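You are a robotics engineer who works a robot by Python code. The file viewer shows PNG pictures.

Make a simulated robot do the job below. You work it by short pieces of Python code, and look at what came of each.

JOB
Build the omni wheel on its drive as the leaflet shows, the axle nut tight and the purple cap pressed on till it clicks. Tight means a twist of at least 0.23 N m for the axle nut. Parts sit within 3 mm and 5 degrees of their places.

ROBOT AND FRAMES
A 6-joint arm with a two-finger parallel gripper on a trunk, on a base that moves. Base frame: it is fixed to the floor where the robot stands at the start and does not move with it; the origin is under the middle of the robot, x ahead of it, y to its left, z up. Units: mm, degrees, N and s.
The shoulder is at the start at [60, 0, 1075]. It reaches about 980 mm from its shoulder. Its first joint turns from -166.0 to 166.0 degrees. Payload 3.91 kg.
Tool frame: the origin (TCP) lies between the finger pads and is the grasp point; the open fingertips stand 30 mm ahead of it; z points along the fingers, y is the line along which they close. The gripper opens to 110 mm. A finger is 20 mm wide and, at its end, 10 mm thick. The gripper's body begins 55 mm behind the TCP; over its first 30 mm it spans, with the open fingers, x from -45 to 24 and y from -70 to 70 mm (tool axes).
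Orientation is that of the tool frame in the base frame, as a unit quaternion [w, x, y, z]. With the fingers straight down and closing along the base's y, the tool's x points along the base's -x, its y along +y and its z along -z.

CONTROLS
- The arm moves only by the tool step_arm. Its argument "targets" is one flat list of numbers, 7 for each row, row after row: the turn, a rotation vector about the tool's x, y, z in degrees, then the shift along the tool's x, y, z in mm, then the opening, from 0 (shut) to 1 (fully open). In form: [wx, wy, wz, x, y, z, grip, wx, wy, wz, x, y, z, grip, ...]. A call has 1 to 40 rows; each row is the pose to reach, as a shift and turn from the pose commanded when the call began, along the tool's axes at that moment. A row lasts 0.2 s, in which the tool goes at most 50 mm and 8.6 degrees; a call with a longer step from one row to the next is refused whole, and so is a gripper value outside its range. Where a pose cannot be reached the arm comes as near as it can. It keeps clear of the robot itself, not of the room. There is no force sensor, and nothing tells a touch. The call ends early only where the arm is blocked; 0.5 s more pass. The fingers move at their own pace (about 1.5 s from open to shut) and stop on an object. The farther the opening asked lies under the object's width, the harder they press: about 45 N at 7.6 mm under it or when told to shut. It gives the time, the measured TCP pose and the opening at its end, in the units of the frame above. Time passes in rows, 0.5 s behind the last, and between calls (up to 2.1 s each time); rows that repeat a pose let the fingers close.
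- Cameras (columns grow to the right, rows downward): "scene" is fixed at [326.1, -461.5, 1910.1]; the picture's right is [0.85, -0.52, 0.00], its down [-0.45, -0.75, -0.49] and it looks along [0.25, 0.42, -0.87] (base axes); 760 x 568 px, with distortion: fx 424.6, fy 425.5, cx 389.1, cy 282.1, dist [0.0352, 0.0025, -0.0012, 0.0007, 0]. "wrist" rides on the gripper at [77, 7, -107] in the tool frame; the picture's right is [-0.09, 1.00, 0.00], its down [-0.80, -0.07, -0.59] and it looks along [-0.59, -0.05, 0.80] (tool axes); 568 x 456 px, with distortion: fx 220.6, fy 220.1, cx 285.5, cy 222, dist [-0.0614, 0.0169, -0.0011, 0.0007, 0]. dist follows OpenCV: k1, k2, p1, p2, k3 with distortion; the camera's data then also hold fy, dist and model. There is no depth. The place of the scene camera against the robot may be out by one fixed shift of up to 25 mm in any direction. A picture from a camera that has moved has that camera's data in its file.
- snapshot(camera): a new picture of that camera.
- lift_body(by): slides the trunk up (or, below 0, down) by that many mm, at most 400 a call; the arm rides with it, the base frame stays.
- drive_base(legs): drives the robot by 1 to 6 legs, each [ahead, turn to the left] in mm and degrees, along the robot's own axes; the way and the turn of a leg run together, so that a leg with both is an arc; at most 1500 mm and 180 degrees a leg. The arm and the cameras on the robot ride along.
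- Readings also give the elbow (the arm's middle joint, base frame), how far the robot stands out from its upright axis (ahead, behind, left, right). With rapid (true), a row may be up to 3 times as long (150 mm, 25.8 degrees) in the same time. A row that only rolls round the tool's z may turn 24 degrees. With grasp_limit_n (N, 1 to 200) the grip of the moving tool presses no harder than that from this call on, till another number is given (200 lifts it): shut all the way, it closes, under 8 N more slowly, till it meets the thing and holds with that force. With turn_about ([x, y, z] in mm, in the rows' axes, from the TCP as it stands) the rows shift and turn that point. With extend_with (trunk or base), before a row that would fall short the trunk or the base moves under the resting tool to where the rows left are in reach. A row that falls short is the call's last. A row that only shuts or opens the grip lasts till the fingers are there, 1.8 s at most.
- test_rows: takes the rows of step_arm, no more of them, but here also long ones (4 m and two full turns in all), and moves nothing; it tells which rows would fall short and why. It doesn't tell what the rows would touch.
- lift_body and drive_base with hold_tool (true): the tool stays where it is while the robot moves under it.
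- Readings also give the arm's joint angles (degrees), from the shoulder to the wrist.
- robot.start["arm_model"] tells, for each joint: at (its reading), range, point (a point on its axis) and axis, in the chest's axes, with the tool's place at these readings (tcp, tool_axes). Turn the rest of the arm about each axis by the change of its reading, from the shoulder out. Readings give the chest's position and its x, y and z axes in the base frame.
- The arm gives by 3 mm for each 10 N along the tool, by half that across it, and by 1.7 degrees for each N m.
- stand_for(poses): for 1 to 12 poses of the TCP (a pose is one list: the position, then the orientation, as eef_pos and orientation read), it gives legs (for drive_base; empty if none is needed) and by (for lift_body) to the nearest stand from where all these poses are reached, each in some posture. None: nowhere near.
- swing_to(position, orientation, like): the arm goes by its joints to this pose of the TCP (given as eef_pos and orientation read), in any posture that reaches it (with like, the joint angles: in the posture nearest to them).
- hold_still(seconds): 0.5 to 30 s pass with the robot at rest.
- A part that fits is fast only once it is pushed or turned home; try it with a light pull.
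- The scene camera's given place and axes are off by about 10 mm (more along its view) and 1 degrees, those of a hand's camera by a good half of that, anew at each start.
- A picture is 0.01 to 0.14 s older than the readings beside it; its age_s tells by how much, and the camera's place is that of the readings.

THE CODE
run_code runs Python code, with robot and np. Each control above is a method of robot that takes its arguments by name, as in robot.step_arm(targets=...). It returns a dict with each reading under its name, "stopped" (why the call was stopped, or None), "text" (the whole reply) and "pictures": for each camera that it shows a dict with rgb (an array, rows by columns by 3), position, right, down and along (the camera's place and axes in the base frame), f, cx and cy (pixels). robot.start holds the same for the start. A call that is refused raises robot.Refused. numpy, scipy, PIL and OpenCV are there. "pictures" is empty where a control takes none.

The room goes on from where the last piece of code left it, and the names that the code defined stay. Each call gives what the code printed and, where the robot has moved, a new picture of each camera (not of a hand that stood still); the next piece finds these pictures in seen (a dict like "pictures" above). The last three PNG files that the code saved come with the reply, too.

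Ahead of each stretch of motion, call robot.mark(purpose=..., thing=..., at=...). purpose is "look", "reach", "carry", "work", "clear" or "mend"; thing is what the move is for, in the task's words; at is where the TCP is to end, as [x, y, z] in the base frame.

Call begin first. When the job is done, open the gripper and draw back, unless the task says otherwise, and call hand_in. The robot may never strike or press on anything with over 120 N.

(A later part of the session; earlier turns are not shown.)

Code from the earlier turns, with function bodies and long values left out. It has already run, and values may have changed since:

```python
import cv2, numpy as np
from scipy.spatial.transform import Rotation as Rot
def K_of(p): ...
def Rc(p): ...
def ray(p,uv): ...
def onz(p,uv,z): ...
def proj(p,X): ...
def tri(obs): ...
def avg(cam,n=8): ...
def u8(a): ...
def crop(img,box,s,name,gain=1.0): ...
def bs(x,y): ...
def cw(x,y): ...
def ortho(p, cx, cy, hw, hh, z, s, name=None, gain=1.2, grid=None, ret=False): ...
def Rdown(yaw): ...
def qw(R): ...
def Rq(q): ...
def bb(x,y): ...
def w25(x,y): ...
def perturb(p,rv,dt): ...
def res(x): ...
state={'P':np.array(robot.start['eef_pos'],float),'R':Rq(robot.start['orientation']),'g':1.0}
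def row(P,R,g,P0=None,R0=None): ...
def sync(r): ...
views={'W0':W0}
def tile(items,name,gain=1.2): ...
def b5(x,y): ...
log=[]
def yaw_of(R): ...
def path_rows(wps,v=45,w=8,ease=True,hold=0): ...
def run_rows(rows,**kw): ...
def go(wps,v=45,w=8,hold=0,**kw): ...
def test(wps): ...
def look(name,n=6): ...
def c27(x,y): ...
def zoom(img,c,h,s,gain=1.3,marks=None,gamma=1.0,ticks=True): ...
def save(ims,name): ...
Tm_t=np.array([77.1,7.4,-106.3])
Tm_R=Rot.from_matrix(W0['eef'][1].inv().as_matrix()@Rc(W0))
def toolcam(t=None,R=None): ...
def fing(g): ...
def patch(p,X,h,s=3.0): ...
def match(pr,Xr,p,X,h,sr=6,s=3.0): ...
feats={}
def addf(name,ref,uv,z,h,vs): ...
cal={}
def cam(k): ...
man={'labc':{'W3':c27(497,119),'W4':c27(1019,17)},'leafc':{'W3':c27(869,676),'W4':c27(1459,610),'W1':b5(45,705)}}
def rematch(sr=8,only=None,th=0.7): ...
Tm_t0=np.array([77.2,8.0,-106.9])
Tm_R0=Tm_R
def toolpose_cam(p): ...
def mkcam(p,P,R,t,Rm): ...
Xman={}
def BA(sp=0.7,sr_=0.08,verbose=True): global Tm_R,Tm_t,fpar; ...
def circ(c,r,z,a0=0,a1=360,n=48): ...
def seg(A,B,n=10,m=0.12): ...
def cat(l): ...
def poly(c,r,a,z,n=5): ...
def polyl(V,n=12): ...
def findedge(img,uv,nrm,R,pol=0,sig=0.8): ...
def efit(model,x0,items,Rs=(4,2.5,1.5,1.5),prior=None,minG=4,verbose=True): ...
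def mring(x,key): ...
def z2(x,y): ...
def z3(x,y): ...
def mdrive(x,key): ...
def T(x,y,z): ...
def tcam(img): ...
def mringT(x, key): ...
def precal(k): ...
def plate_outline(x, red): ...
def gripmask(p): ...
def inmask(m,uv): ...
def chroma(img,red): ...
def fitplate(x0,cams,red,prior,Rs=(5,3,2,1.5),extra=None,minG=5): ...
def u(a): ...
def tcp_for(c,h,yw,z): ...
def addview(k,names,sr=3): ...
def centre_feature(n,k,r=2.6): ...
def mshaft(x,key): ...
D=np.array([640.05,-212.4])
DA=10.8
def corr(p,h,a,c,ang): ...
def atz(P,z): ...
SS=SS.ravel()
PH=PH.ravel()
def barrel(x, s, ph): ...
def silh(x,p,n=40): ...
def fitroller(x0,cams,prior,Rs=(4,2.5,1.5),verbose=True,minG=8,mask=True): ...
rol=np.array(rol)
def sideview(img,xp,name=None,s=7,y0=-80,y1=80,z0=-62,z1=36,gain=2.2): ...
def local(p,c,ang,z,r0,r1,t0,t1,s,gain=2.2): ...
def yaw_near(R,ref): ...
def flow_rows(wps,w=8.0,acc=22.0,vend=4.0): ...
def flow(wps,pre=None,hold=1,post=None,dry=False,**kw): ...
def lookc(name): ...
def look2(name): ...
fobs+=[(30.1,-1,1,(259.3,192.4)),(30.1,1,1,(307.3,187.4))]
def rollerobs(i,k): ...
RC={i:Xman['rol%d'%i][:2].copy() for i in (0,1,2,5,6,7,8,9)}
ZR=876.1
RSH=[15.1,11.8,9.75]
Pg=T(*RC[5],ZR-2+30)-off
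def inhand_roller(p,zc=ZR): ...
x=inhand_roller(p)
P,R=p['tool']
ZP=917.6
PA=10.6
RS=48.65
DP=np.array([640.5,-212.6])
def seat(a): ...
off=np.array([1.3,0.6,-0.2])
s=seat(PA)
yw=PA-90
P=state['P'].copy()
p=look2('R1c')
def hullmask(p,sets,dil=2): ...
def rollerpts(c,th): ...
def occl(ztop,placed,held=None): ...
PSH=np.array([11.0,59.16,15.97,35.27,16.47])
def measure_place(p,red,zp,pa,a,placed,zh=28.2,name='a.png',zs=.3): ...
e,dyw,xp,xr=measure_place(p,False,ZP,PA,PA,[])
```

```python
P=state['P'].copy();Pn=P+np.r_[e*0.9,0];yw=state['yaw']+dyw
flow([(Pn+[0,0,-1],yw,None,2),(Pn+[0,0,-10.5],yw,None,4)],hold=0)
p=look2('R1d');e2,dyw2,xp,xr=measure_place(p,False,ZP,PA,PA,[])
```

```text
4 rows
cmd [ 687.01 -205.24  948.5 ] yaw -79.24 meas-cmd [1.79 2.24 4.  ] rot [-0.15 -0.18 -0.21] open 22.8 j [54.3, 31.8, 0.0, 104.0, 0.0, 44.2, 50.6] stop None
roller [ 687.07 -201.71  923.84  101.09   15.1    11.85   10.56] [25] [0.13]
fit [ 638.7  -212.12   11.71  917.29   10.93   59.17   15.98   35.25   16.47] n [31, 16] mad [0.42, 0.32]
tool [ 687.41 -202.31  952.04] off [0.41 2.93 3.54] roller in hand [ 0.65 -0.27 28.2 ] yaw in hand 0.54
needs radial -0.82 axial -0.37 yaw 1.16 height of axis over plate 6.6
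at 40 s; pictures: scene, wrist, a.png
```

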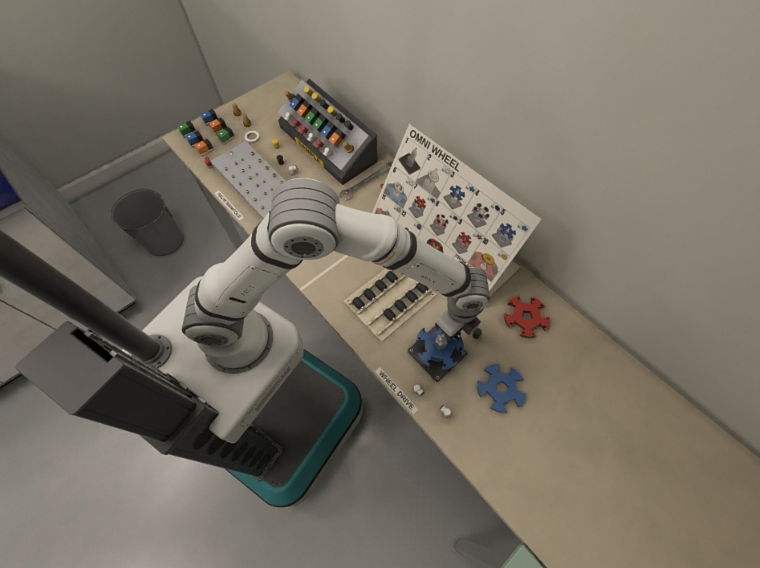

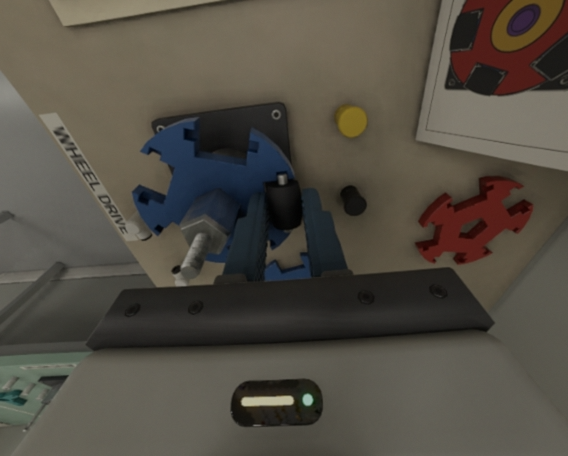

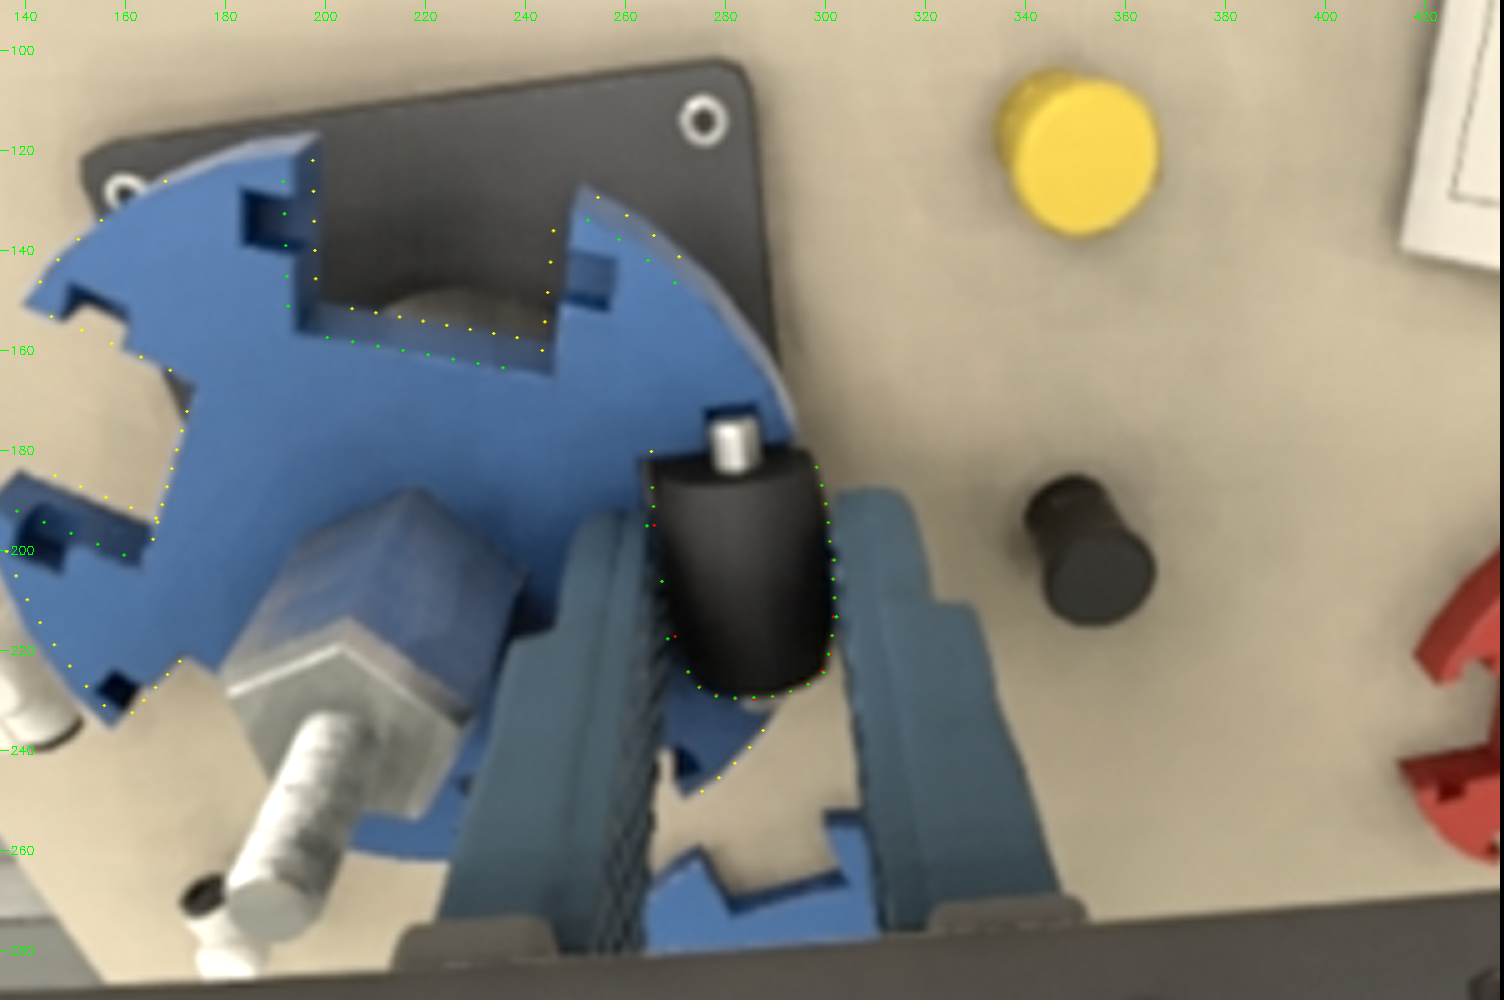

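```python
robot.mark(purpose='mend',thing='roller 1 of 5 caught on the notch edge',at=[688,-203,948])
P=state['P'].copy()
flow([(P+[0,0,8],None,None,4)],hold=0)
p=look2('R1e')
pb=cal['R1b']
for i in (0,1):
    x=fitroller(np.r_[RC[i],ZR,101,RSH],[pb,cal['R1a']],[5,5,.2,3,1,1,1])
xx=fitroller(np.r_[RC[0],ZR,101,RSH],[pb],[5,5,.02,3,1,1,1])
save([local(pb,RC[0],101,ZR,-25,25,-20,20,16,1.6),local(pb,RC[1],101,ZR,-25,25,-20,20,16,1.6)],'a.png')
save([zoom(cal[k]['rgb'],(283,200),(25,40),10,2.4,gamma=.8) for k in ('R1c','R1d','R1e')],'b.png')
print(pb['position'])
```

```text
2 rows
cmd [ 687.01 -205.24  956.5 ] yaw -79.24 meas-cmd [1.69 1.14 0.3 ] rot [-0.07 -0.09 -0.21] open 22.6 j [54.4, 31.3, 0.0, 103.8, 0.0, 44.9, 50.5] stop None
roller [532.13   5.87 876.04 101.41  15.03  11.82   9.97] [25, 39] [0.83, 0.22]
roller [570.27  13.36 876.19 101.19  15.    11.74   9.92] [22, 40] [0.83, 0.25]
roller [532.24   7.34 876.1  101.19  14.99  11.88  10.02] [40] [0.06]
[ 540.1     8.51 1006.07]
at 40 s; pictures: scene, wrist, a.png, b.png
```

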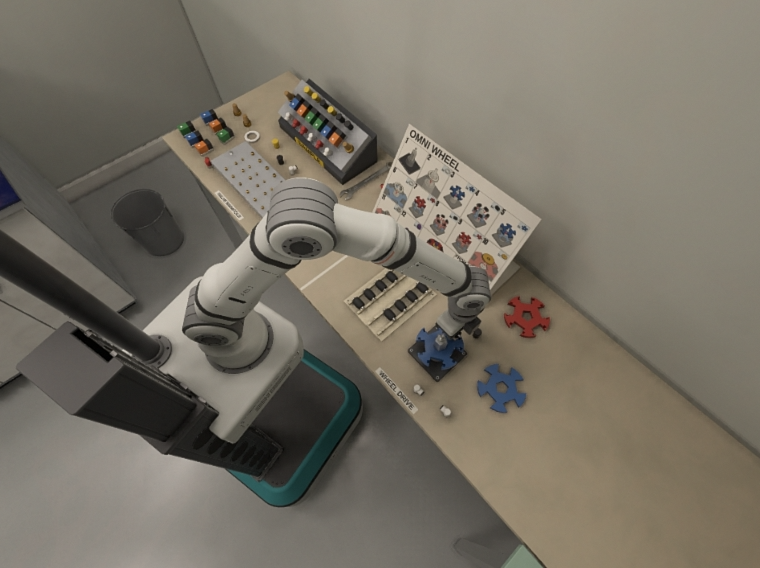

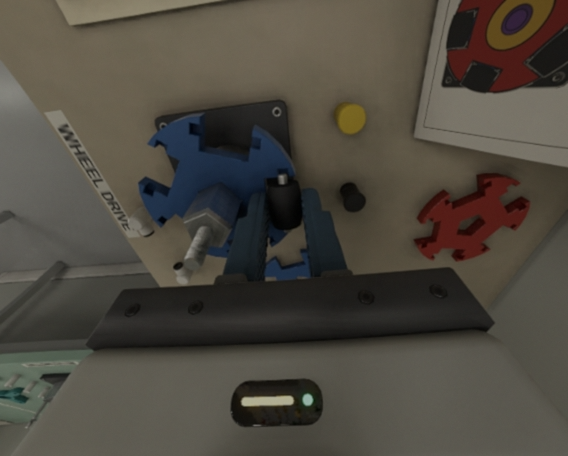

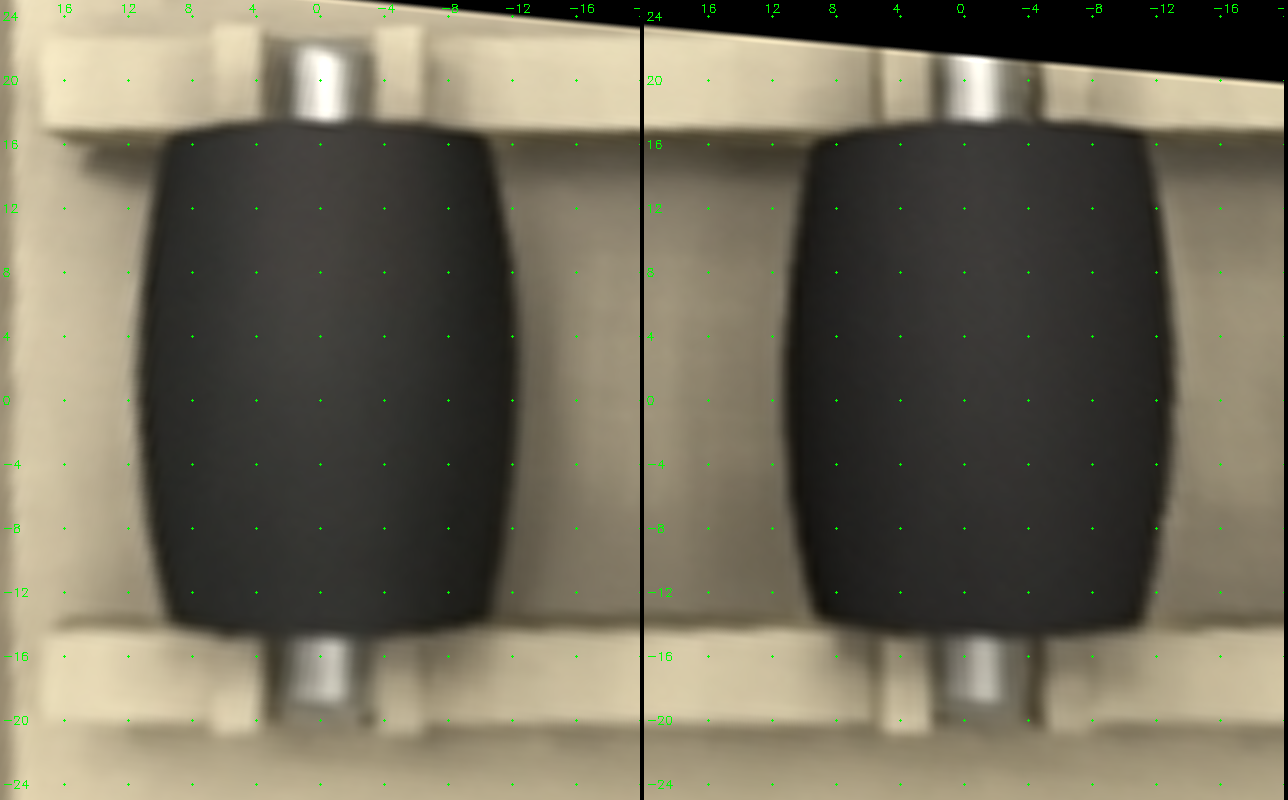

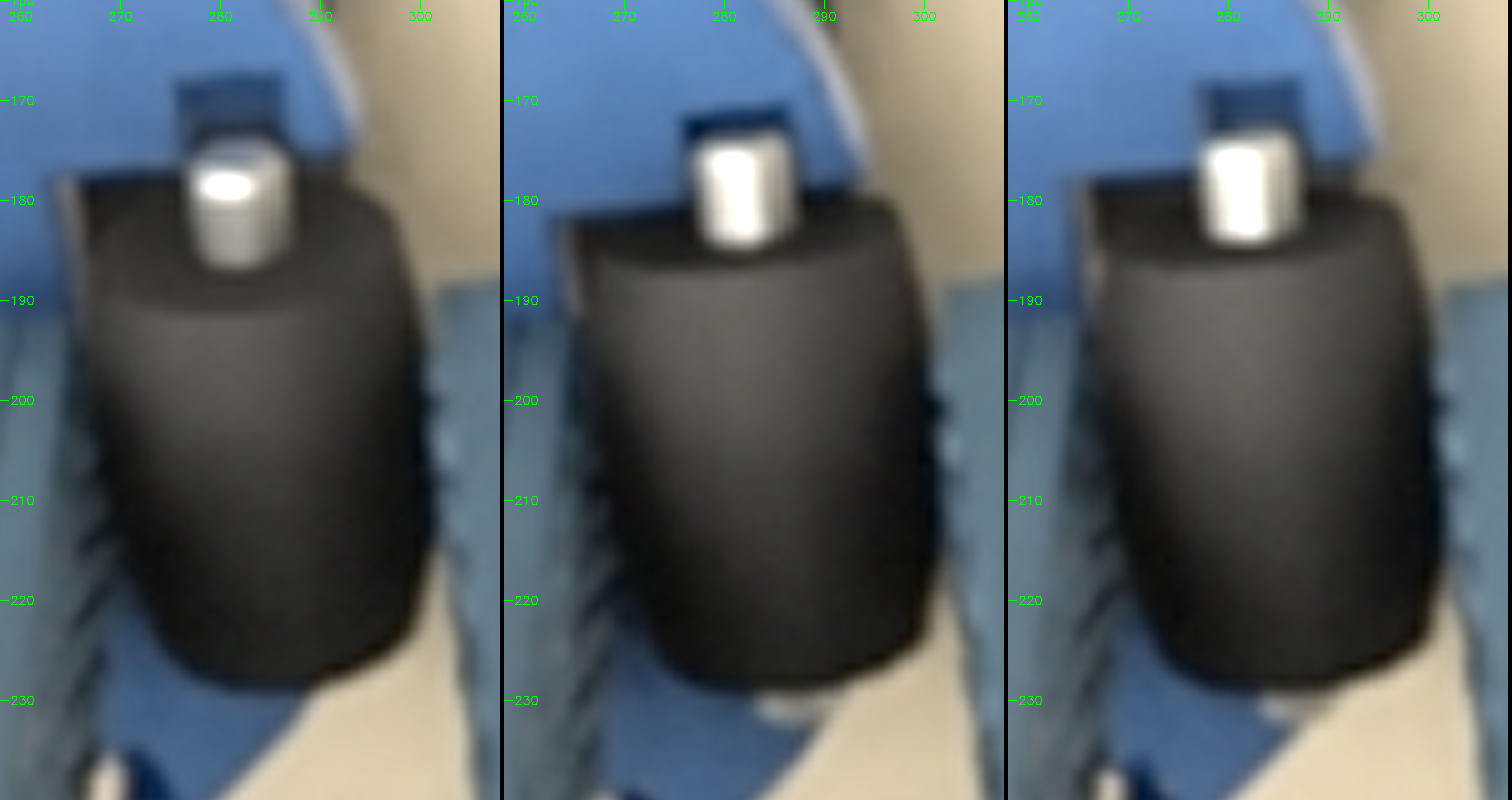

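```python
RSH=[15.0,11.88,10.0]
tc=toolcam()
def tz(uv,z): return onz(tc,np.array(uv,float),z)
def rollerT(x,s,ph,r=None):
    # tool frame: x=(cx,cy,cz,yaw,tilt) tilt>0: near end (+x) lower (+z)
    a=np.array([np.cos(np.radians(x[4]))*np.cos(np.radians(x[3])),np.cos(np.radians(x[4]))*np.sin(np.radians(x[3])),np.sin(np.radians(x[4]))])
    b=np.array([-np.sin(np.radians(x[3])),np.cos(np.radians(x[3])),0]);up=-np.cross(a,b)
    s=np.broadcast_to(np.asarray(s,float),np.shape(ph)) if np.ndim(ph) else s
    r=RSH[1]-(RSH[1]-RSH[2])*(s/15)**2 if r is None else r+0*s
    ph=np.radians(ph)
    X=np.asarray(x[:3])+np.outer(s,a)+np.outer(r*np.sin(ph),b)+np.outer(r*np.cos(ph),up)
    Tt=np.outer(np.cos(ph),b)-np.outer(np.sin(ph),up)
    return X,Tt,a
def mrollT(x,key):
    l=[rollerT(x,-15,np.linspace(-55,65,16))[:2],rollerT(x,15,np.linspace(-50,50,14))[:2],rollerT(x,15,np.linspace(-40,40,5),3.0)[:2]]
    for sg in (-1,1):
        X,_,a=rollerT(x,np.linspace(16.5,19.5,4),np.full(4,sg*90.),3.0);l.append((X,np.tile(a,(4,1))))
    X,_,a=rollerT(x,np.linspace(8,13,4),np.full(4,88.));l.append((X,np.tile(a,(4,1))))
    return cat(l)
ims=[]
for k,t0 in (('R1b',0),('R1c',0),('R1d',10),('R1e',10)):
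    im=cal[k]['rgb']
    x=efit(mrollT,[0.2,0,28.3,0,t0],[(k,tc,np.sqrt(im)*16)],Rs=(2.5,1.5,1.2),prior=[3,1,2,1,20],minG=1)
    ims.append(zoom(im,(283,200),(20,40),9,2.4,[(proj(tc,mrollT(x,0)[0]),(255,0,0))],gamma=.8))
save(ims,'a.png')
for k,zz in (('R1c',41.15),('R1e',38.65)):
    p=cal[k];P,R=p['tool']
    xp=fitplate(np.r_[DP,PA,P[2]-zz,PSH],[p],False,[5,5,5,3,.1,.03,.03,.03,.03],Rs=(4,2.5,1.5),extra=occl(ZP,[],(P+R.apply([0,0,28.3]),101)),minG=4)
    s=xp[:2]+u(xp[2])*RS
    print(k,'seat in tool',R.inv().apply(np.r_[s,xp[3]]-P))
print(tz([281,177.1],41.15),tz([281,168],41.15),tz([281,177.2],38.65),tz([281,168.2],38.65))
```

```text
fit [-1.49 -0.01 31.05  0.44  0.81] n [46] mad [0.13]
fit [-0.87 -0.21 30.18  0.63  0.4 ] n [46] mad [0.16]
fit [-1.25 -0.18 30.36  0.43 12.3 ] n [47] mad [0.15]
fit [-0.99 -0.2  30.06  0.64 12.79] n [46] mad [0.15]
fit [ 639.02 -212.77   10.79  917.13   10.96   59.15   15.99   35.27   16.47] n [37, 17] mad [0.17, 0.24]
R1c seat in tool [-0.71 -0.41 41.26]
fit [ 639.85 -212.39    9.36  917.27   10.94   59.15   15.99   35.28   16.47] n [33, 17] mad [0.16, 0.2]
R1e seat in tool [-0.33  0.02 39.34]
[14.3  -1.17 41.15] [21.01 -0.43 41.15] [15.38 -1.02 38.65] [21.9  -0.3  38.65]
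at 40 s; pictures: a.png
```

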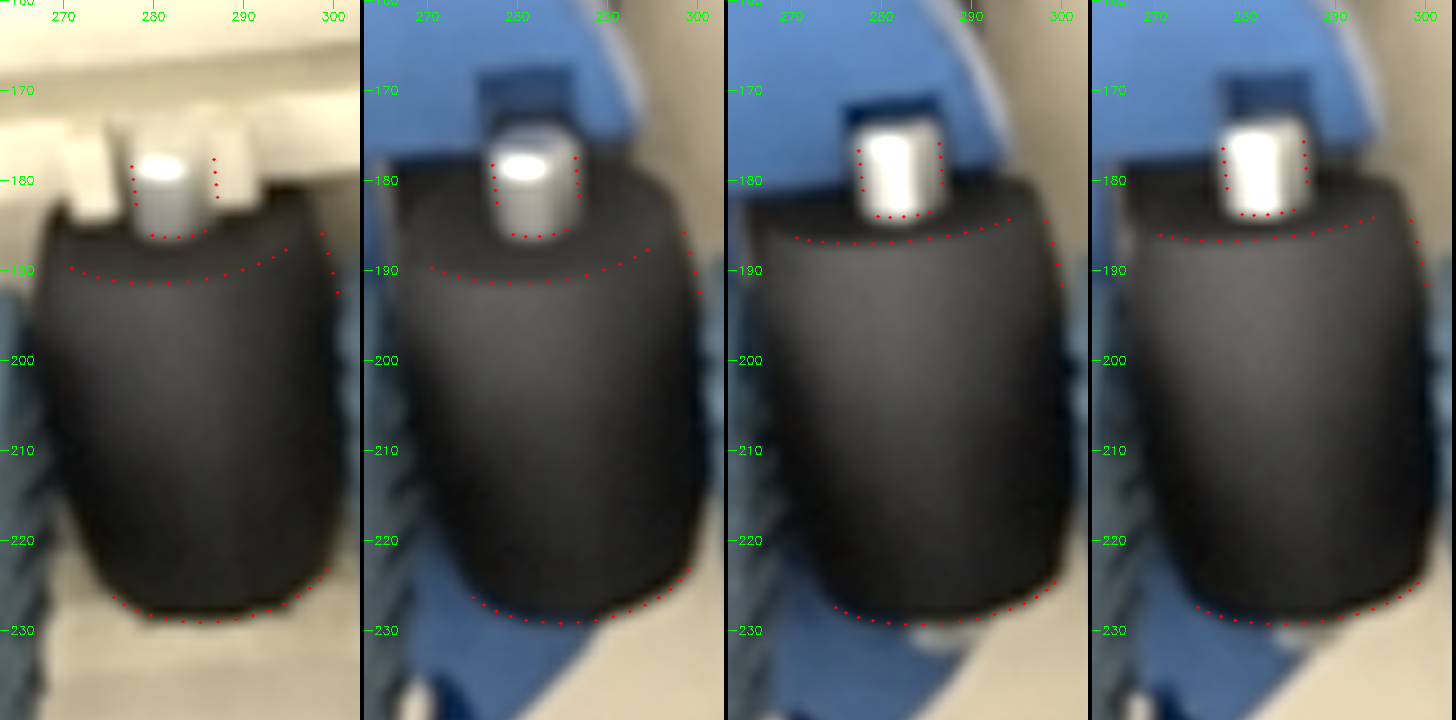

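```python
raw={}
def rawview(k):
    # rebuild a bundle view from a pre-calibrated one
    p=dict(cal[k]);P,R=p['tool'];p['position']=P+R.apply(Tm_t0);p['right'],p['down'],p['along']=(R*Tm_R0).as_matrix().T;p['eef']=(P,R);return p
for k in ('R1c','R1d','R1e'): views[k]=rawview(k)
def b5(x,y): return np.array([135+(x+.5)/5,90+(y+.5)/5])
addf('yel2','R1c',b5(1075,150),888,9,['R1d','R1e','W3','W7','W8'])
addf('blk','R1c',b5(1090,557),888,8,['R1d','R1e','W3','W8','W9','WD'])
addf('lab3','R1c',[72,140],858.7,12,['R1d','R1e','W3'])
addf('trc3','R1c',[76,28],862.5,8,['R1d','R1e'])
feats['s3']['vs']+=['R1c','R1d','R1e'];feats['trc']['vs']+=['R1c','R1d','R1e']
rematch(4);BA(verbose=False);rematch(2);BA(verbose=False)
for k in ('R1c','R1d','R1e'):
    P,R=cal[k]['tool'];print(k,P,P-cal[k]['cmd'][0],np.degrees((R*cal[k]['cmd'][1].inv()).as_rotvec()),[n for n in feats if k in feats[n]['obs']])
print({n:feats[n]['X'] for n in ('yel2','blk','lab3','trc3','s3')},Tm_t)
for k in ('R1c','R1e','WD'):
    p=cal[k];P,R=p['tool']
    xp=fitplate(np.r_[DP,PA,917.4,PSH],[p],False,[5,5,5,3,.1,.03,.03,.03,.03],Rs=(4,2.5,1.5),extra=occl(ZP,[],(P+R.apply([0,0,28.3]),101)),minG=4)
```

```text
no match trs R1a 0.37
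no match wash WB 0.59
no match trs2 WD 0.0
no match yel2 W7 0.0
no match yel2 W8 0.0
no match blk W8 0.67
no match blk W9 0.0
no match blk WD 0.67
no match lab3 W3 0.11
no match trs R1a 0.0
no match wash WB 0.0
no match trs2 WD 0.0
no match yel2 W7 0.0
no match yel2 W8 0.0
no match blk W8 0.67
no match blk W9 0.38
no match blk WD 0.0
no match lab3 W3 0.0
R1c [ 687.7  -202.87  958.86] [ 0.68  1.38 -0.14] [-0.06  0.09  0.  ] ['s3', 'trc', 'yel2', 'blk', 'lab3', 'trc3']
R1d [ 687.8  -203.4   951.98] [0.79 1.84 3.48] [ 0.   -0.09 -0.15] ['s3', 'trc', 'yel2', 'blk', 'lab3', 'trc3']
R1e [ 687.67 -204.36  956.83] [0.67 0.88 0.33] [-0.08  0.03 -0.17] ['s3', 'trc', 'yel2', 'blk', 'lab3', 'trc3']
{'yel2': array([ 732.06, -153.55,  886.15]), 'blk': array([ 754.16, -224.46,  882.67]), 'lab3': array([ 482.2 , -196.89,  850.44]), 'trc3': array([ 535.48, -113.46,  863.91]), 's3': array([ 677.33, -156.61,  867.74])} [  79.8     7.59 -101.07]
fit [ 639.58 -213.02   10.79  917.24   10.96   59.15   15.99   35.27   16.47] n [37, 18] mad [0.17, 0.25]
fit [ 639.76 -212.86    9.41  917.18   10.94   59.15   15.99   35.28   16.47] n [32, 17] mad [0.16, 0.19]
fit [ 640.87 -212.25   10.49  918.09   10.94   59.15   15.98   35.29   16.47] n [34, 15] mad [0.14, 0.25]
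at 40 s; pictures: none, as the robot has not moved
```

```python
P=state['P'].copy();an=9.41;ax=np.r_[u(an+90),0];rd=np.r_[u(an),0];yw=state['yaw']-0.7
b=P+0.2*rd
flow([(b+1.35*ax+[0,0,-0.5],yw,None,1.5),(b+1.35*ax+[0,0,-5.5],yw,None,2),(b+0.2*ax+[0,0,-8.7],yw,None,2)],hold=0)
p=look2('R1f')
x=efit(mrollT,[0,0,28.6,0,12],[(0,tc,np.sqrt(p['rgb'])*16)],Rs=(2.5,1.5,1.2),prior=[3,1,.1,1,20],minG=1)
save(zoom(p['rgb'],(270,195),(70,50),9,2.2,gamma=.8),'a.png')
```

```text
6 rows
cmd [ 687.17 -205.01  947.8 ] yaw -79.94 meas-cmd [1.23 2.81 2.5 ] rot [0.   0.   0.08] open 22.6 j [54.3, 32.0, 0.0, 103.9, 0.0, 44.2, 51.1] stop None
fit [ 0.05 -0.18 28.63  0.57 11.59] n [46] mad [0.13]
at 42 s; pictures: scene, wrist, a.png
```

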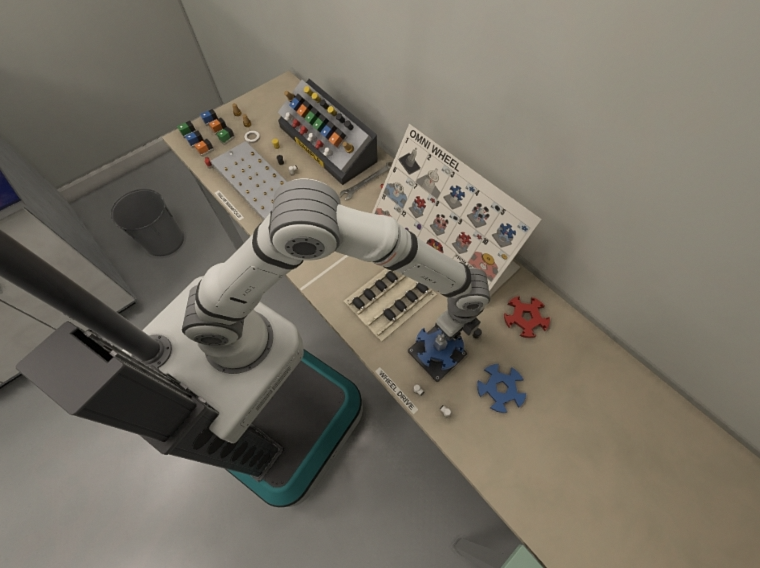

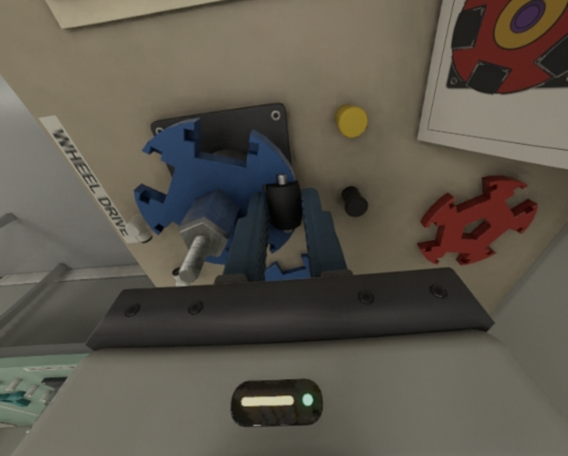

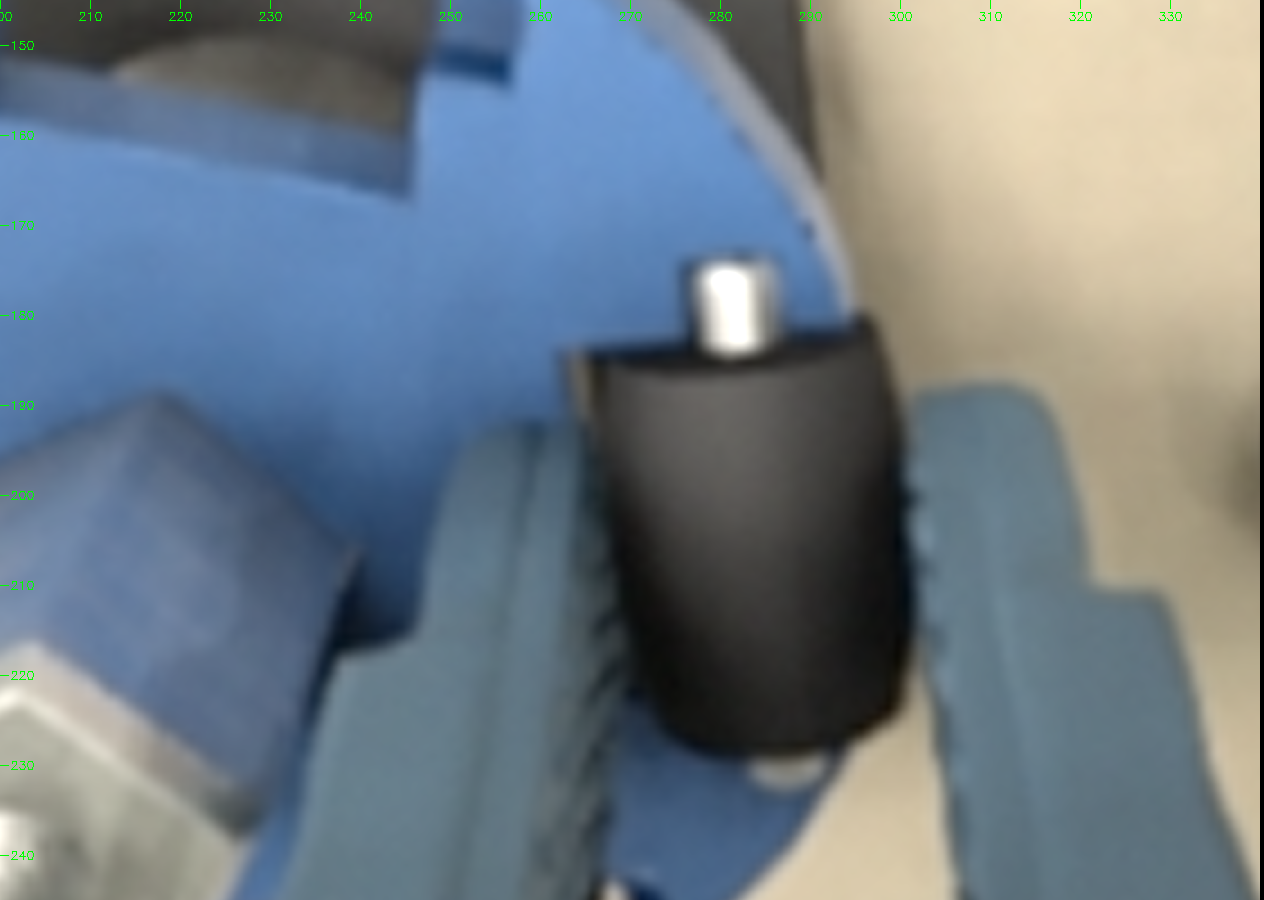

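```python
views['R1f']=rawview('R1f');p=addview('R1f',['s3','trc','yel2','blk','lab3','trc3'])
def fit6(p,x0,red,extra):
    x0=np.array(x0,float);m=gripmask(p)
    xx=np.r_[0,0,0,0,PSH];X0,T0=plate_outline(xx,red)
    Rz=Rot.from_euler('z',x0[2],degrees=True);N0=Rz.apply(np.c_[T0[:,1],-T0[:,0],0*T0[:,0]])[:,:2];W=Rz.apply(X0)[:,:2]+x0[:2]
    fc=((p['position'][:2]-W)*N0).sum(1)/abs(p['position'][2]-x0[3])
    def model(x,kind):
        X=X0.copy()
        if kind=='sil': X[:,2]=np.where(fc>0,-PSH[0],0);ok=(fc<0.03)|(fc>0.25)
        else: ok=fc>0.25
        Rm=Rot.from_rotvec(np.radians([x[4],x[5],0]))*Rot.from_euler('z',x[2],degrees=True)
        X=Rm.apply(X)+[x[0],x[1],x[3]]
        ok=ok&inmask(m,proj(p,X))&extra(X,p,kind)
        return X,-Rm.apply(T0),ok,(1 if kind=='sil' else -1)
    im=p['rgb']
    x=efit(model,x0,[('sil',p,im[...,1] if red else im[...,0]),('top',p,im[...,0] if red else im[...,2])],Rs=(4,2.5,1.5),prior=[5,5,5,3,5,5],minG=4)
    return x
for k in ('R1c','R1d','R1e','R1f'):
    p=cal[k];P,R=p['tool']
    x=fit6(p,np.r_[DP,PA,917.4,0,0],False,occl(ZP,[],(P+R.apply([0,0,28.3]),101)))
    Rm=Rot.from_rotvec(np.radians([x[4],x[5],0]))*Rot.from_euler('z',x[2],degrees=True);C=T(x[0],x[1],x[3])
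    xt=efit(mrollT,[0,0,28.6,0,0 if k=='R1c' else 12],[(0,tc,np.sqrt(p['rgb'])*16)],Rs=(2.5,1.5,1.2),prior=[3,1,.1,1,20],minG=1,verbose=False)
    f=lambda X: Rm.inv().apply(P+R.apply(X)-C)
    print(k,'centre',f(xt[:3]),'far bottom',f(rollerT(xt,-15,np.array([180.]))[0][0]),'near bottom',f(rollerT(xt,15,np.array([180.]))[0][0]),'pin end bottom',f(rollerT(xt,21,np.array([180.]),3.0)[0][0]),'tip',f([10,-12,30]),f([-10,-12,30]))
```

```text
R1f tool [ 687.91 -203.34  949.71] yaw -79.94 off [0.74 1.67 1.91] n ['s3', 'trc', 'yel2', 'blk', 'lab3', 'trc3']
fit [ 639.09 -213.29   10.91  916.77   -1.01   -0.24] n [37, 17] mad [0.15, 0.13]
R1c centre [49.39  1.08 13.44] far bottom [ 49.09 -13.62   3.01] near bottom [49.64 16.36  3.88] pin end bottom [49.76 22.15 11.05] tip [37.61 10.87 12.26] [37.5  -9.13 11.91]
fit [ 639.96 -213.05   10.7   918.11    0.34    2.98] n [35, 18] mad [0.16, 0.15]
R1d centre [48.26  0.84  7.64] far bottom [ 48.42 -15.82   0.76] near bottom [49.07 13.6  -5.08] pin end bottom [48.86 20.85  0.61] tip [36.54 10.7   5.51] [36.5  -9.29  5.82]
fit [ 639.31 -213.12    9.52  916.72   -0.86   -0.15] n [32, 17] mad [0.13, 0.14]
R1e centre [48.84  0.6  11.47] far bottom [ 48.91 -15.95   4.33] near bottom [48.76 13.56 -1.07] pin end bottom [48.73 20.72  4.74] tip [36.84 10.25 10.24] [37.21 -9.75  9.96]
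fit [ 639.61 -213.02    9.89  916.99   -0.46   -0.01] n [39, 19] mad [0.18, 0.13]
R1f centre [48.99  1.27  4.16] far bottom [ 48.87 -15.38  -2.76] near bottom [49.07 14.06 -8.55] pin end bottom [49.13 21.29 -2.83] tip [37.14 11.2   2.89] [37.2  -8.8   2.72]
at 42 s; pictures: none, as the robot has not moved
```

```python
P=state['P'].copy()
go([(P+0.6*ax,state['R'],None,2),(P+0.6*ax,state['R'],29/110)])
p=look2('R1g')
x=efit(mrollT,[0,0,34.5,0,0],[(0,tc,np.sqrt(p['rgb'])*16)],Rs=(2.5,1.5,1.2),prior=[3,1,.1,1,20],minG=1)
save(zoom(p['rgb'],(270,195),(70,50),9,2.2,[(proj(tc,mrollT(x,0)[0]),(255,0,0))],gamma=.8),'a.png')
```

```text
cmd [ 687.07 -204.42  947.8 ] yaw -79.94 meas-cmd [2.53 0.52 2.1 ] rot [0.   0.   0.08] open 29.3 j [54.2, 32.0, 0.0, 103.9, -0.1, 44.2, 51.3] stop None
fit [-0.56 -1.18 34.52  1.64  0.49] n [46] mad [0.12]
at 43 s; pictures: scene, wrist, a.png
```

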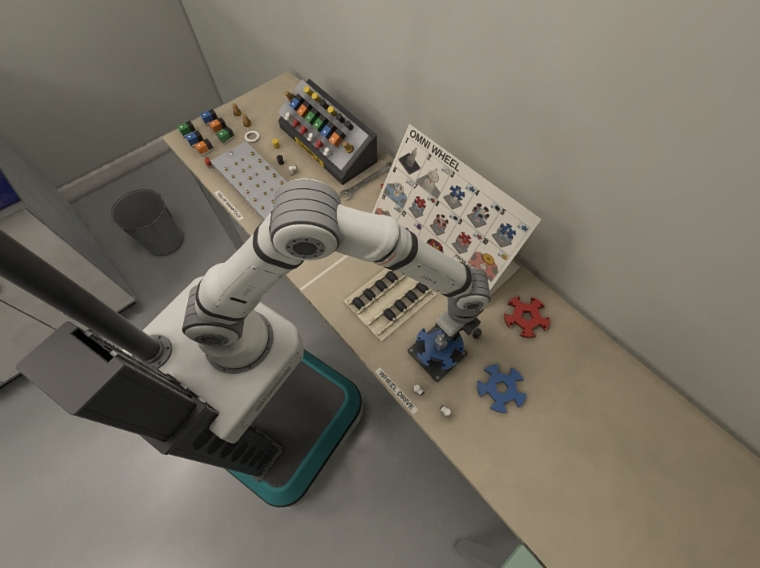

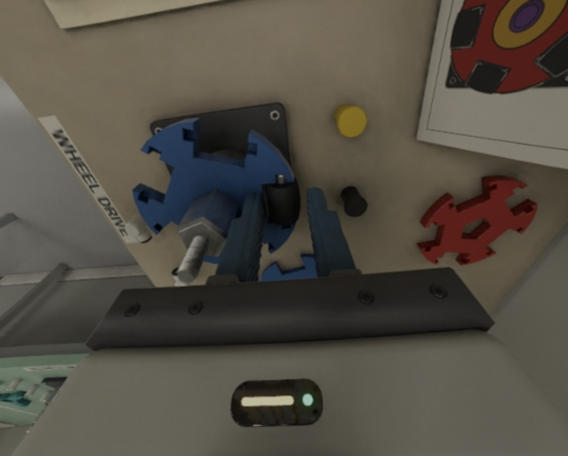

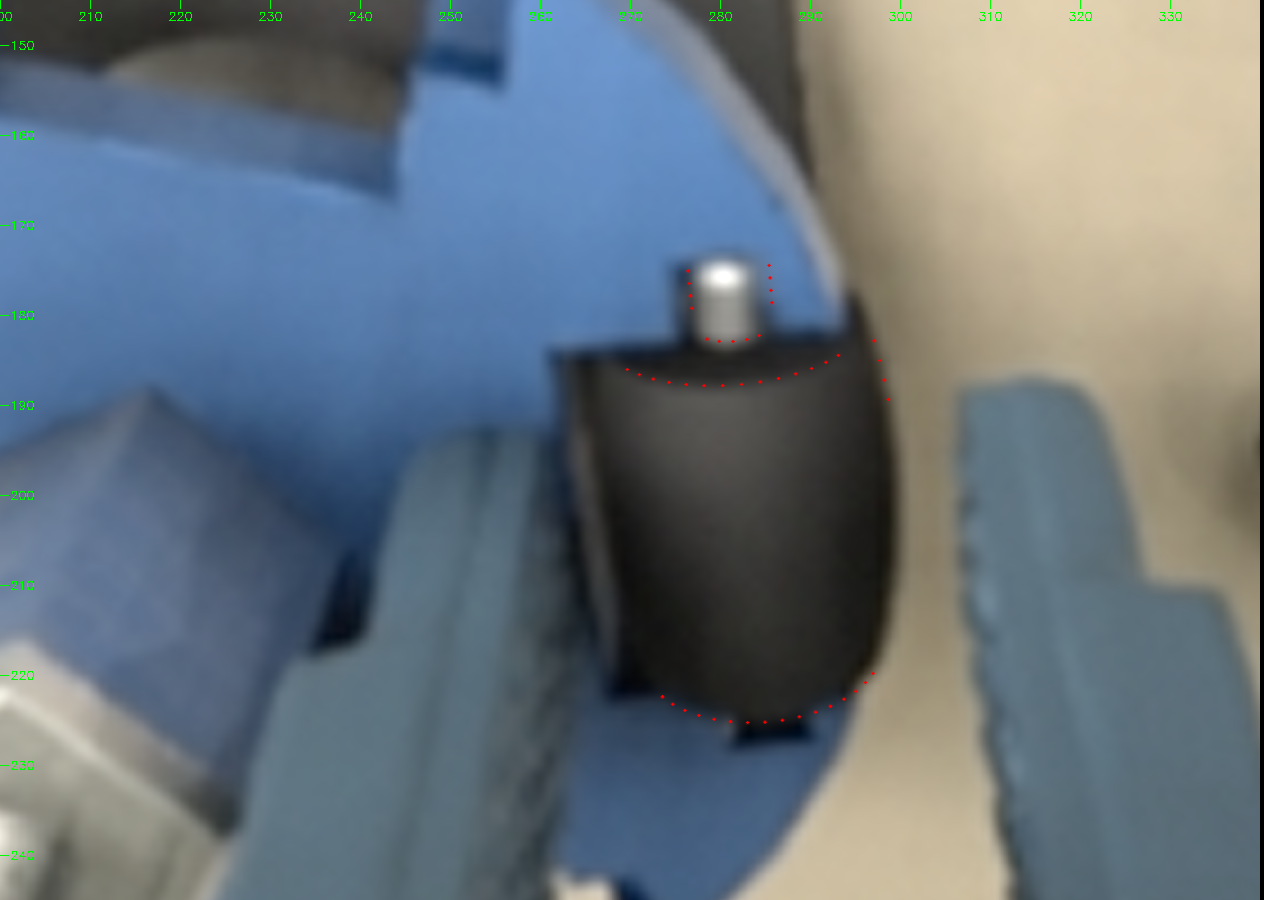

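```python
views['R1g']=rawview('R1g');p=addview('R1g',['s3','trc','yel2','blk','lab3','trc3'])
P,R=p['tool']
x=fit6(p,np.r_[DP,PA,917.4,0,0],False,occl(ZP,[],(P+R.apply([0,0,35]),101)))
for k in ('R1c','R1d','R1e','R1f','R1g'): print(k,cal[k]['tool'][0],cal[k]['cmd'][0])
for l in log[-6:]: print(l[0],l[2],l[2]-l[0])
print(state['r']['text'])
save([zoom(cal[k]['rgb'],(250,205),(35,35),10,2.4,gamma=.8) for k in ('R1f','R1g')],'a.png')
S2=avg('scene',8)
save(zoom(S2['rgb'],(450,335),45,10,1.6),'b.png')
```

```text
R1g tool [ 688.53 -203.44  949.61] yaw -79.98 off [1.46 0.97 1.81] n ['s3', 'trc', 'yel2', 'blk', 'lab3', 'trc3']
fit [ 639.37 -213.03    9.51  916.96   -0.42    0.  ] n [42, 19] mad [0.21, 0.21]
R1c [ 687.56 -202.93  958.8 ] [ 687.02 -204.25  959.  ]
R1d [ 687.67 -203.45  951.92] [ 687.01 -205.24  948.5 ]
R1e [ 687.54 -204.41  956.77] [ 687.01 -205.24  956.5 ]
R1f [ 687.87 -203.4   949.66] [ 687.17 -205.01  947.8 ]
R1g [ 688.53 -203.44  949.61] [ 687.07 -204.42  947.8 ]
[546.49 -72.95 904.45] [548.5 -71.8 904.7] [2.01 1.15 0.25]
[ 687.02 -204.25  959.  ] [ 687.3 -203.1  958.3] [ 0.28  1.15 -0.7 ]
[ 687.01 -205.24  948.5 ] [ 688.8 -203.   952.5] [1.79 2.24 4.  ]
[ 687.01 -205.24  956.5 ] [ 688.7 -204.1  956.8] [1.69 1.14 0.3 ]
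[ 687.17 -205.01  947.8 ] [ 688.4 -202.2  950.3] [1.23 2.81 2.5 ]
[ 687.07 -204.42  947.8 ] [ 689.6 -203.9  949.9] [2.53 0.52 2.1 ]
clock: 42.5
eef_pos: [689.6, -203.9, 949.9]
orientation: [0.0, 0.642, 0.767, 0.0]
opening: 29.3
joint angles: [54.2, 32.0, 0.0, 103.9, -0.1, 44.2, 51.3]
elbow: [439.1, -67.9, 1394.9]
joints allow a turn about the tool's z of: [120.0, -220.0]
trunk travel left (down, up): [-500.0, 110.0]
robot x, y, heading: [175.9, 25.6, 25.2]
stands out: [430.0, 260.0, 263.0, 489.0]
chest position: [172.1, 25.4, 1075.6]
chest axes: [[0.9031, 0.4294, -0.0001], [-0.4294, 0.9031, -0.0001], [0.0, 0.0001, 1.0]]
at 43 s; pictures: a.png, b.png
```

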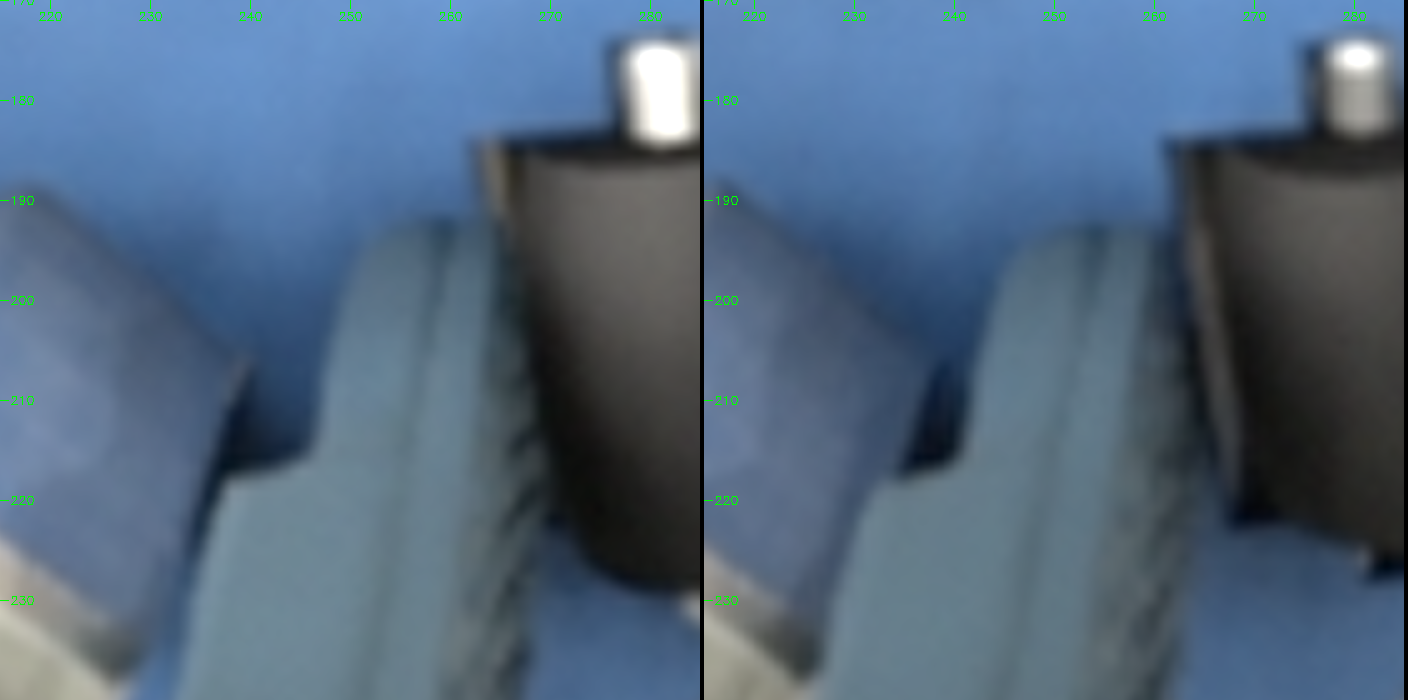

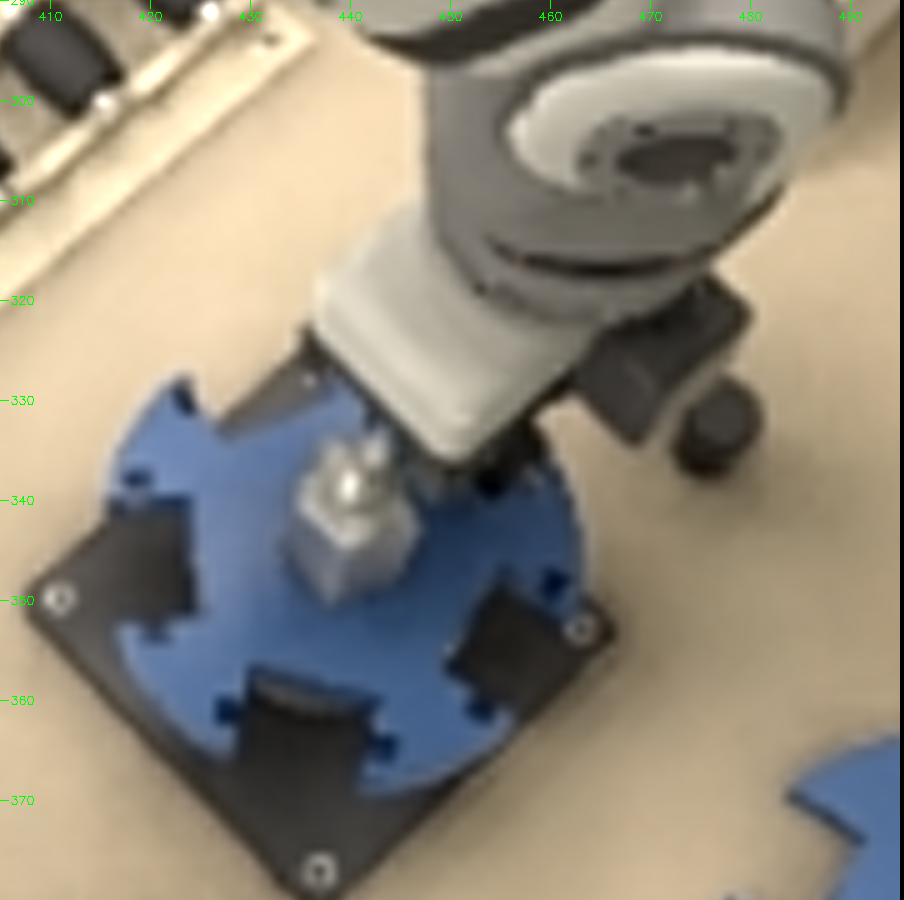

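```python
for k in ('R1d','R1f','R1g'):
    views.pop(k)
    for f in feats.values():
        f['obs'].pop(k,None)
        if k in f['vs']: f['vs'].remove(k)
DP=np.array([639.6,-212.9]);PA=9.6;ZP=917.2
placed=[(np.r_[seat(PA),ZP-3.7],PA+90)]
def clearance(rows,held=False):
    w=1e9
    for P,R,g in rows:
        h=max(g*55,11.4) if not held else 11.9
        pts_=[[x,s*(h+t),z] for s in (-1,1) for x in (-10,0,10) for t,z in ((0,32),(10,32),(10,5),(15,2),(15,-20),(17,-44))]
        if held: pts_+=[[s*21,0,31.3] for s in (-1,1)]+[[s*15,0,38.3] for s in (-1,1)]
        X=P+R.apply(pts_);r=np.linalg.norm(X[:,:2]-D,axis=1)
        d=np.minimum(np.hypot(np.maximum(r-16,0),np.maximum(X[:,2]-954.5,0)),np.hypot(np.maximum(r-5,0),np.maximum(X[:,2]-981,0)))
        w=min(w,d.min())
    return w
offT=np.array([0.9,0.35,-0.3]);offD=np.array([0.9,0.8,-0.15])
def pick_roller(i,label,vias,zup=1000):
    P=state['P'].copy();c=RC[i];Pg=T(*c,ZR+28.3)-offT
    robot.mark(purpose='reach',thing=label,at=[float(c[0]),float(c[1]),904.4])
    wps=[(atz(P,zup),None,30/110,30,14)]+vias+[(atz(Pg,955),-79,30/110,45,25),(atz(Pg,922),-79,None,20),(Pg,-79,None,10)]
    print('clear',clearance(flow(wps,dry=True)))
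    flow(wps,hold=0,post=[0.0],grasp_limit_n=15)
    p=look2('g%d'%i)
    x=efit(mrollT,[0,0,28.4,0,0],[(0,tc,np.sqrt(p['rgb'])*16)],Rs=(2.5,1.5,1.2),prior=[3,1,.02,1,5],minG=1)
    return x
def carry_roller(a,yw,label,vias,zup=1000,h=12.5):
    s=seat(a);P=state['P'].copy();Pt=T(*s,ZP+h+28.4)-offD
    robot.mark(purpose='carry',thing=label,at=[float(s[0]),float(s[1]),ZP+32.8])
    wps=[(atz(P,960),None,None,25,25)]+vias+[(atz(Pt,zup),yw,None,40,15),(Pt,yw,None,18)]
    print('clear',clearance(flow(wps,dry=True),True))
    flow(wps,hold=1)
def measure2(a,red,name='a.png'):
    global DP,PAm
    p=look2('m');P,R=p['tool'];P=P.copy();P[2]=p['cmd'][0][2]+offD[2]
    p=mkcam(p,P,R,Tm_t,Tm_R);cal['m']=p;yw=yaw_of(R)
    xt=efit(mrollT,[0,0,28.4,0,0],[(0,tc,np.sqrt(p['rgb'])*16)],Rs=(2.5,1.5,1.2),prior=[3,1,.02,1,5],minG=1,verbose=False)
    c=P+R.apply(xt[:3])
    xp=fitplate(np.r_[DP,PA,ZP,PSH],[p],red,[5,5,5,.5,.1,.03,.03,.03,.03],Rs=(4,2.5,1.5),extra=occl(ZP,placed,(c,yw)),minG=4)
    an=a+xp[2]-PA;s=xp[:2]+u(an)*RS;e=s-c[:2];et=R.inv().apply(np.r_[e,0]);dy=(an-yw)%180-90
    print('in hand',xt,'| needs tool x %.2f y %.2f yaw %.2f'%(et[0],et[1],dy),'h %.1f'%(c[2]-xp[3]),'off',P-p['cmd'][0])
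    save(zoom(p['rgb'],(285,190),(150,100),4,1.9,fitplate.pts(0)+[(proj(tc,mrollT(xt,0)[0]),(255,0,0))],gamma=.85),name)
    PAm=xp[2]
    return et,dy,xp,xt
pick_roller(6,'roller 2 of 5 for the blue plate',[(T(660,-130,995),-79,None,45,30)])
a=PA+216;carry_roller(a,a+90-360,'roller 2 of 5 into the blue plate',[(T(582,-200,1000),-52,None,45,30)])
et,dy,xp,xt=measure2(a,False)
```

```text
clear 6.04641723650647
11 rows
cmd [585.55 -65.26 904.7 ] yaw -79.00 meas-cmd [0.65 2.16 0.3 ] rot [-0.07 -0.09 -0.13] open 22.7 j [43.0, 22.6, 0.0, 132.6, -0.2, 24.8, 61.8] stop None
fit [-0.79  0.08 28.4   0.43 -1.08] n [46] mad [0.2]
clear 7.821706521579251
11 rows
cmd [ 604.66 -248.46  958.25] yaw -44.40 meas-cmd [1.04 1.06 0.15] rot [ 0.06 -0.15 -0.16] open 22.7 j [63.7, 26.2, 0.0, 112.6, 0.3, 41.0, 6.1] stop None
fit [ 640.57 -212.26    9.32  917.35   10.82   59.16   15.97   35.27   16.47] n [28, 11] mad [0.11, 0.14]
in hand [-0.77  0.11 28.4  -0.22 -1.28] | needs tool x 0.16 y 1.37 yaw -0.17 h 12.4 off [ 0.12  0.94 -0.15]
at 48 s; pictures: scene, wrist, a.png
```

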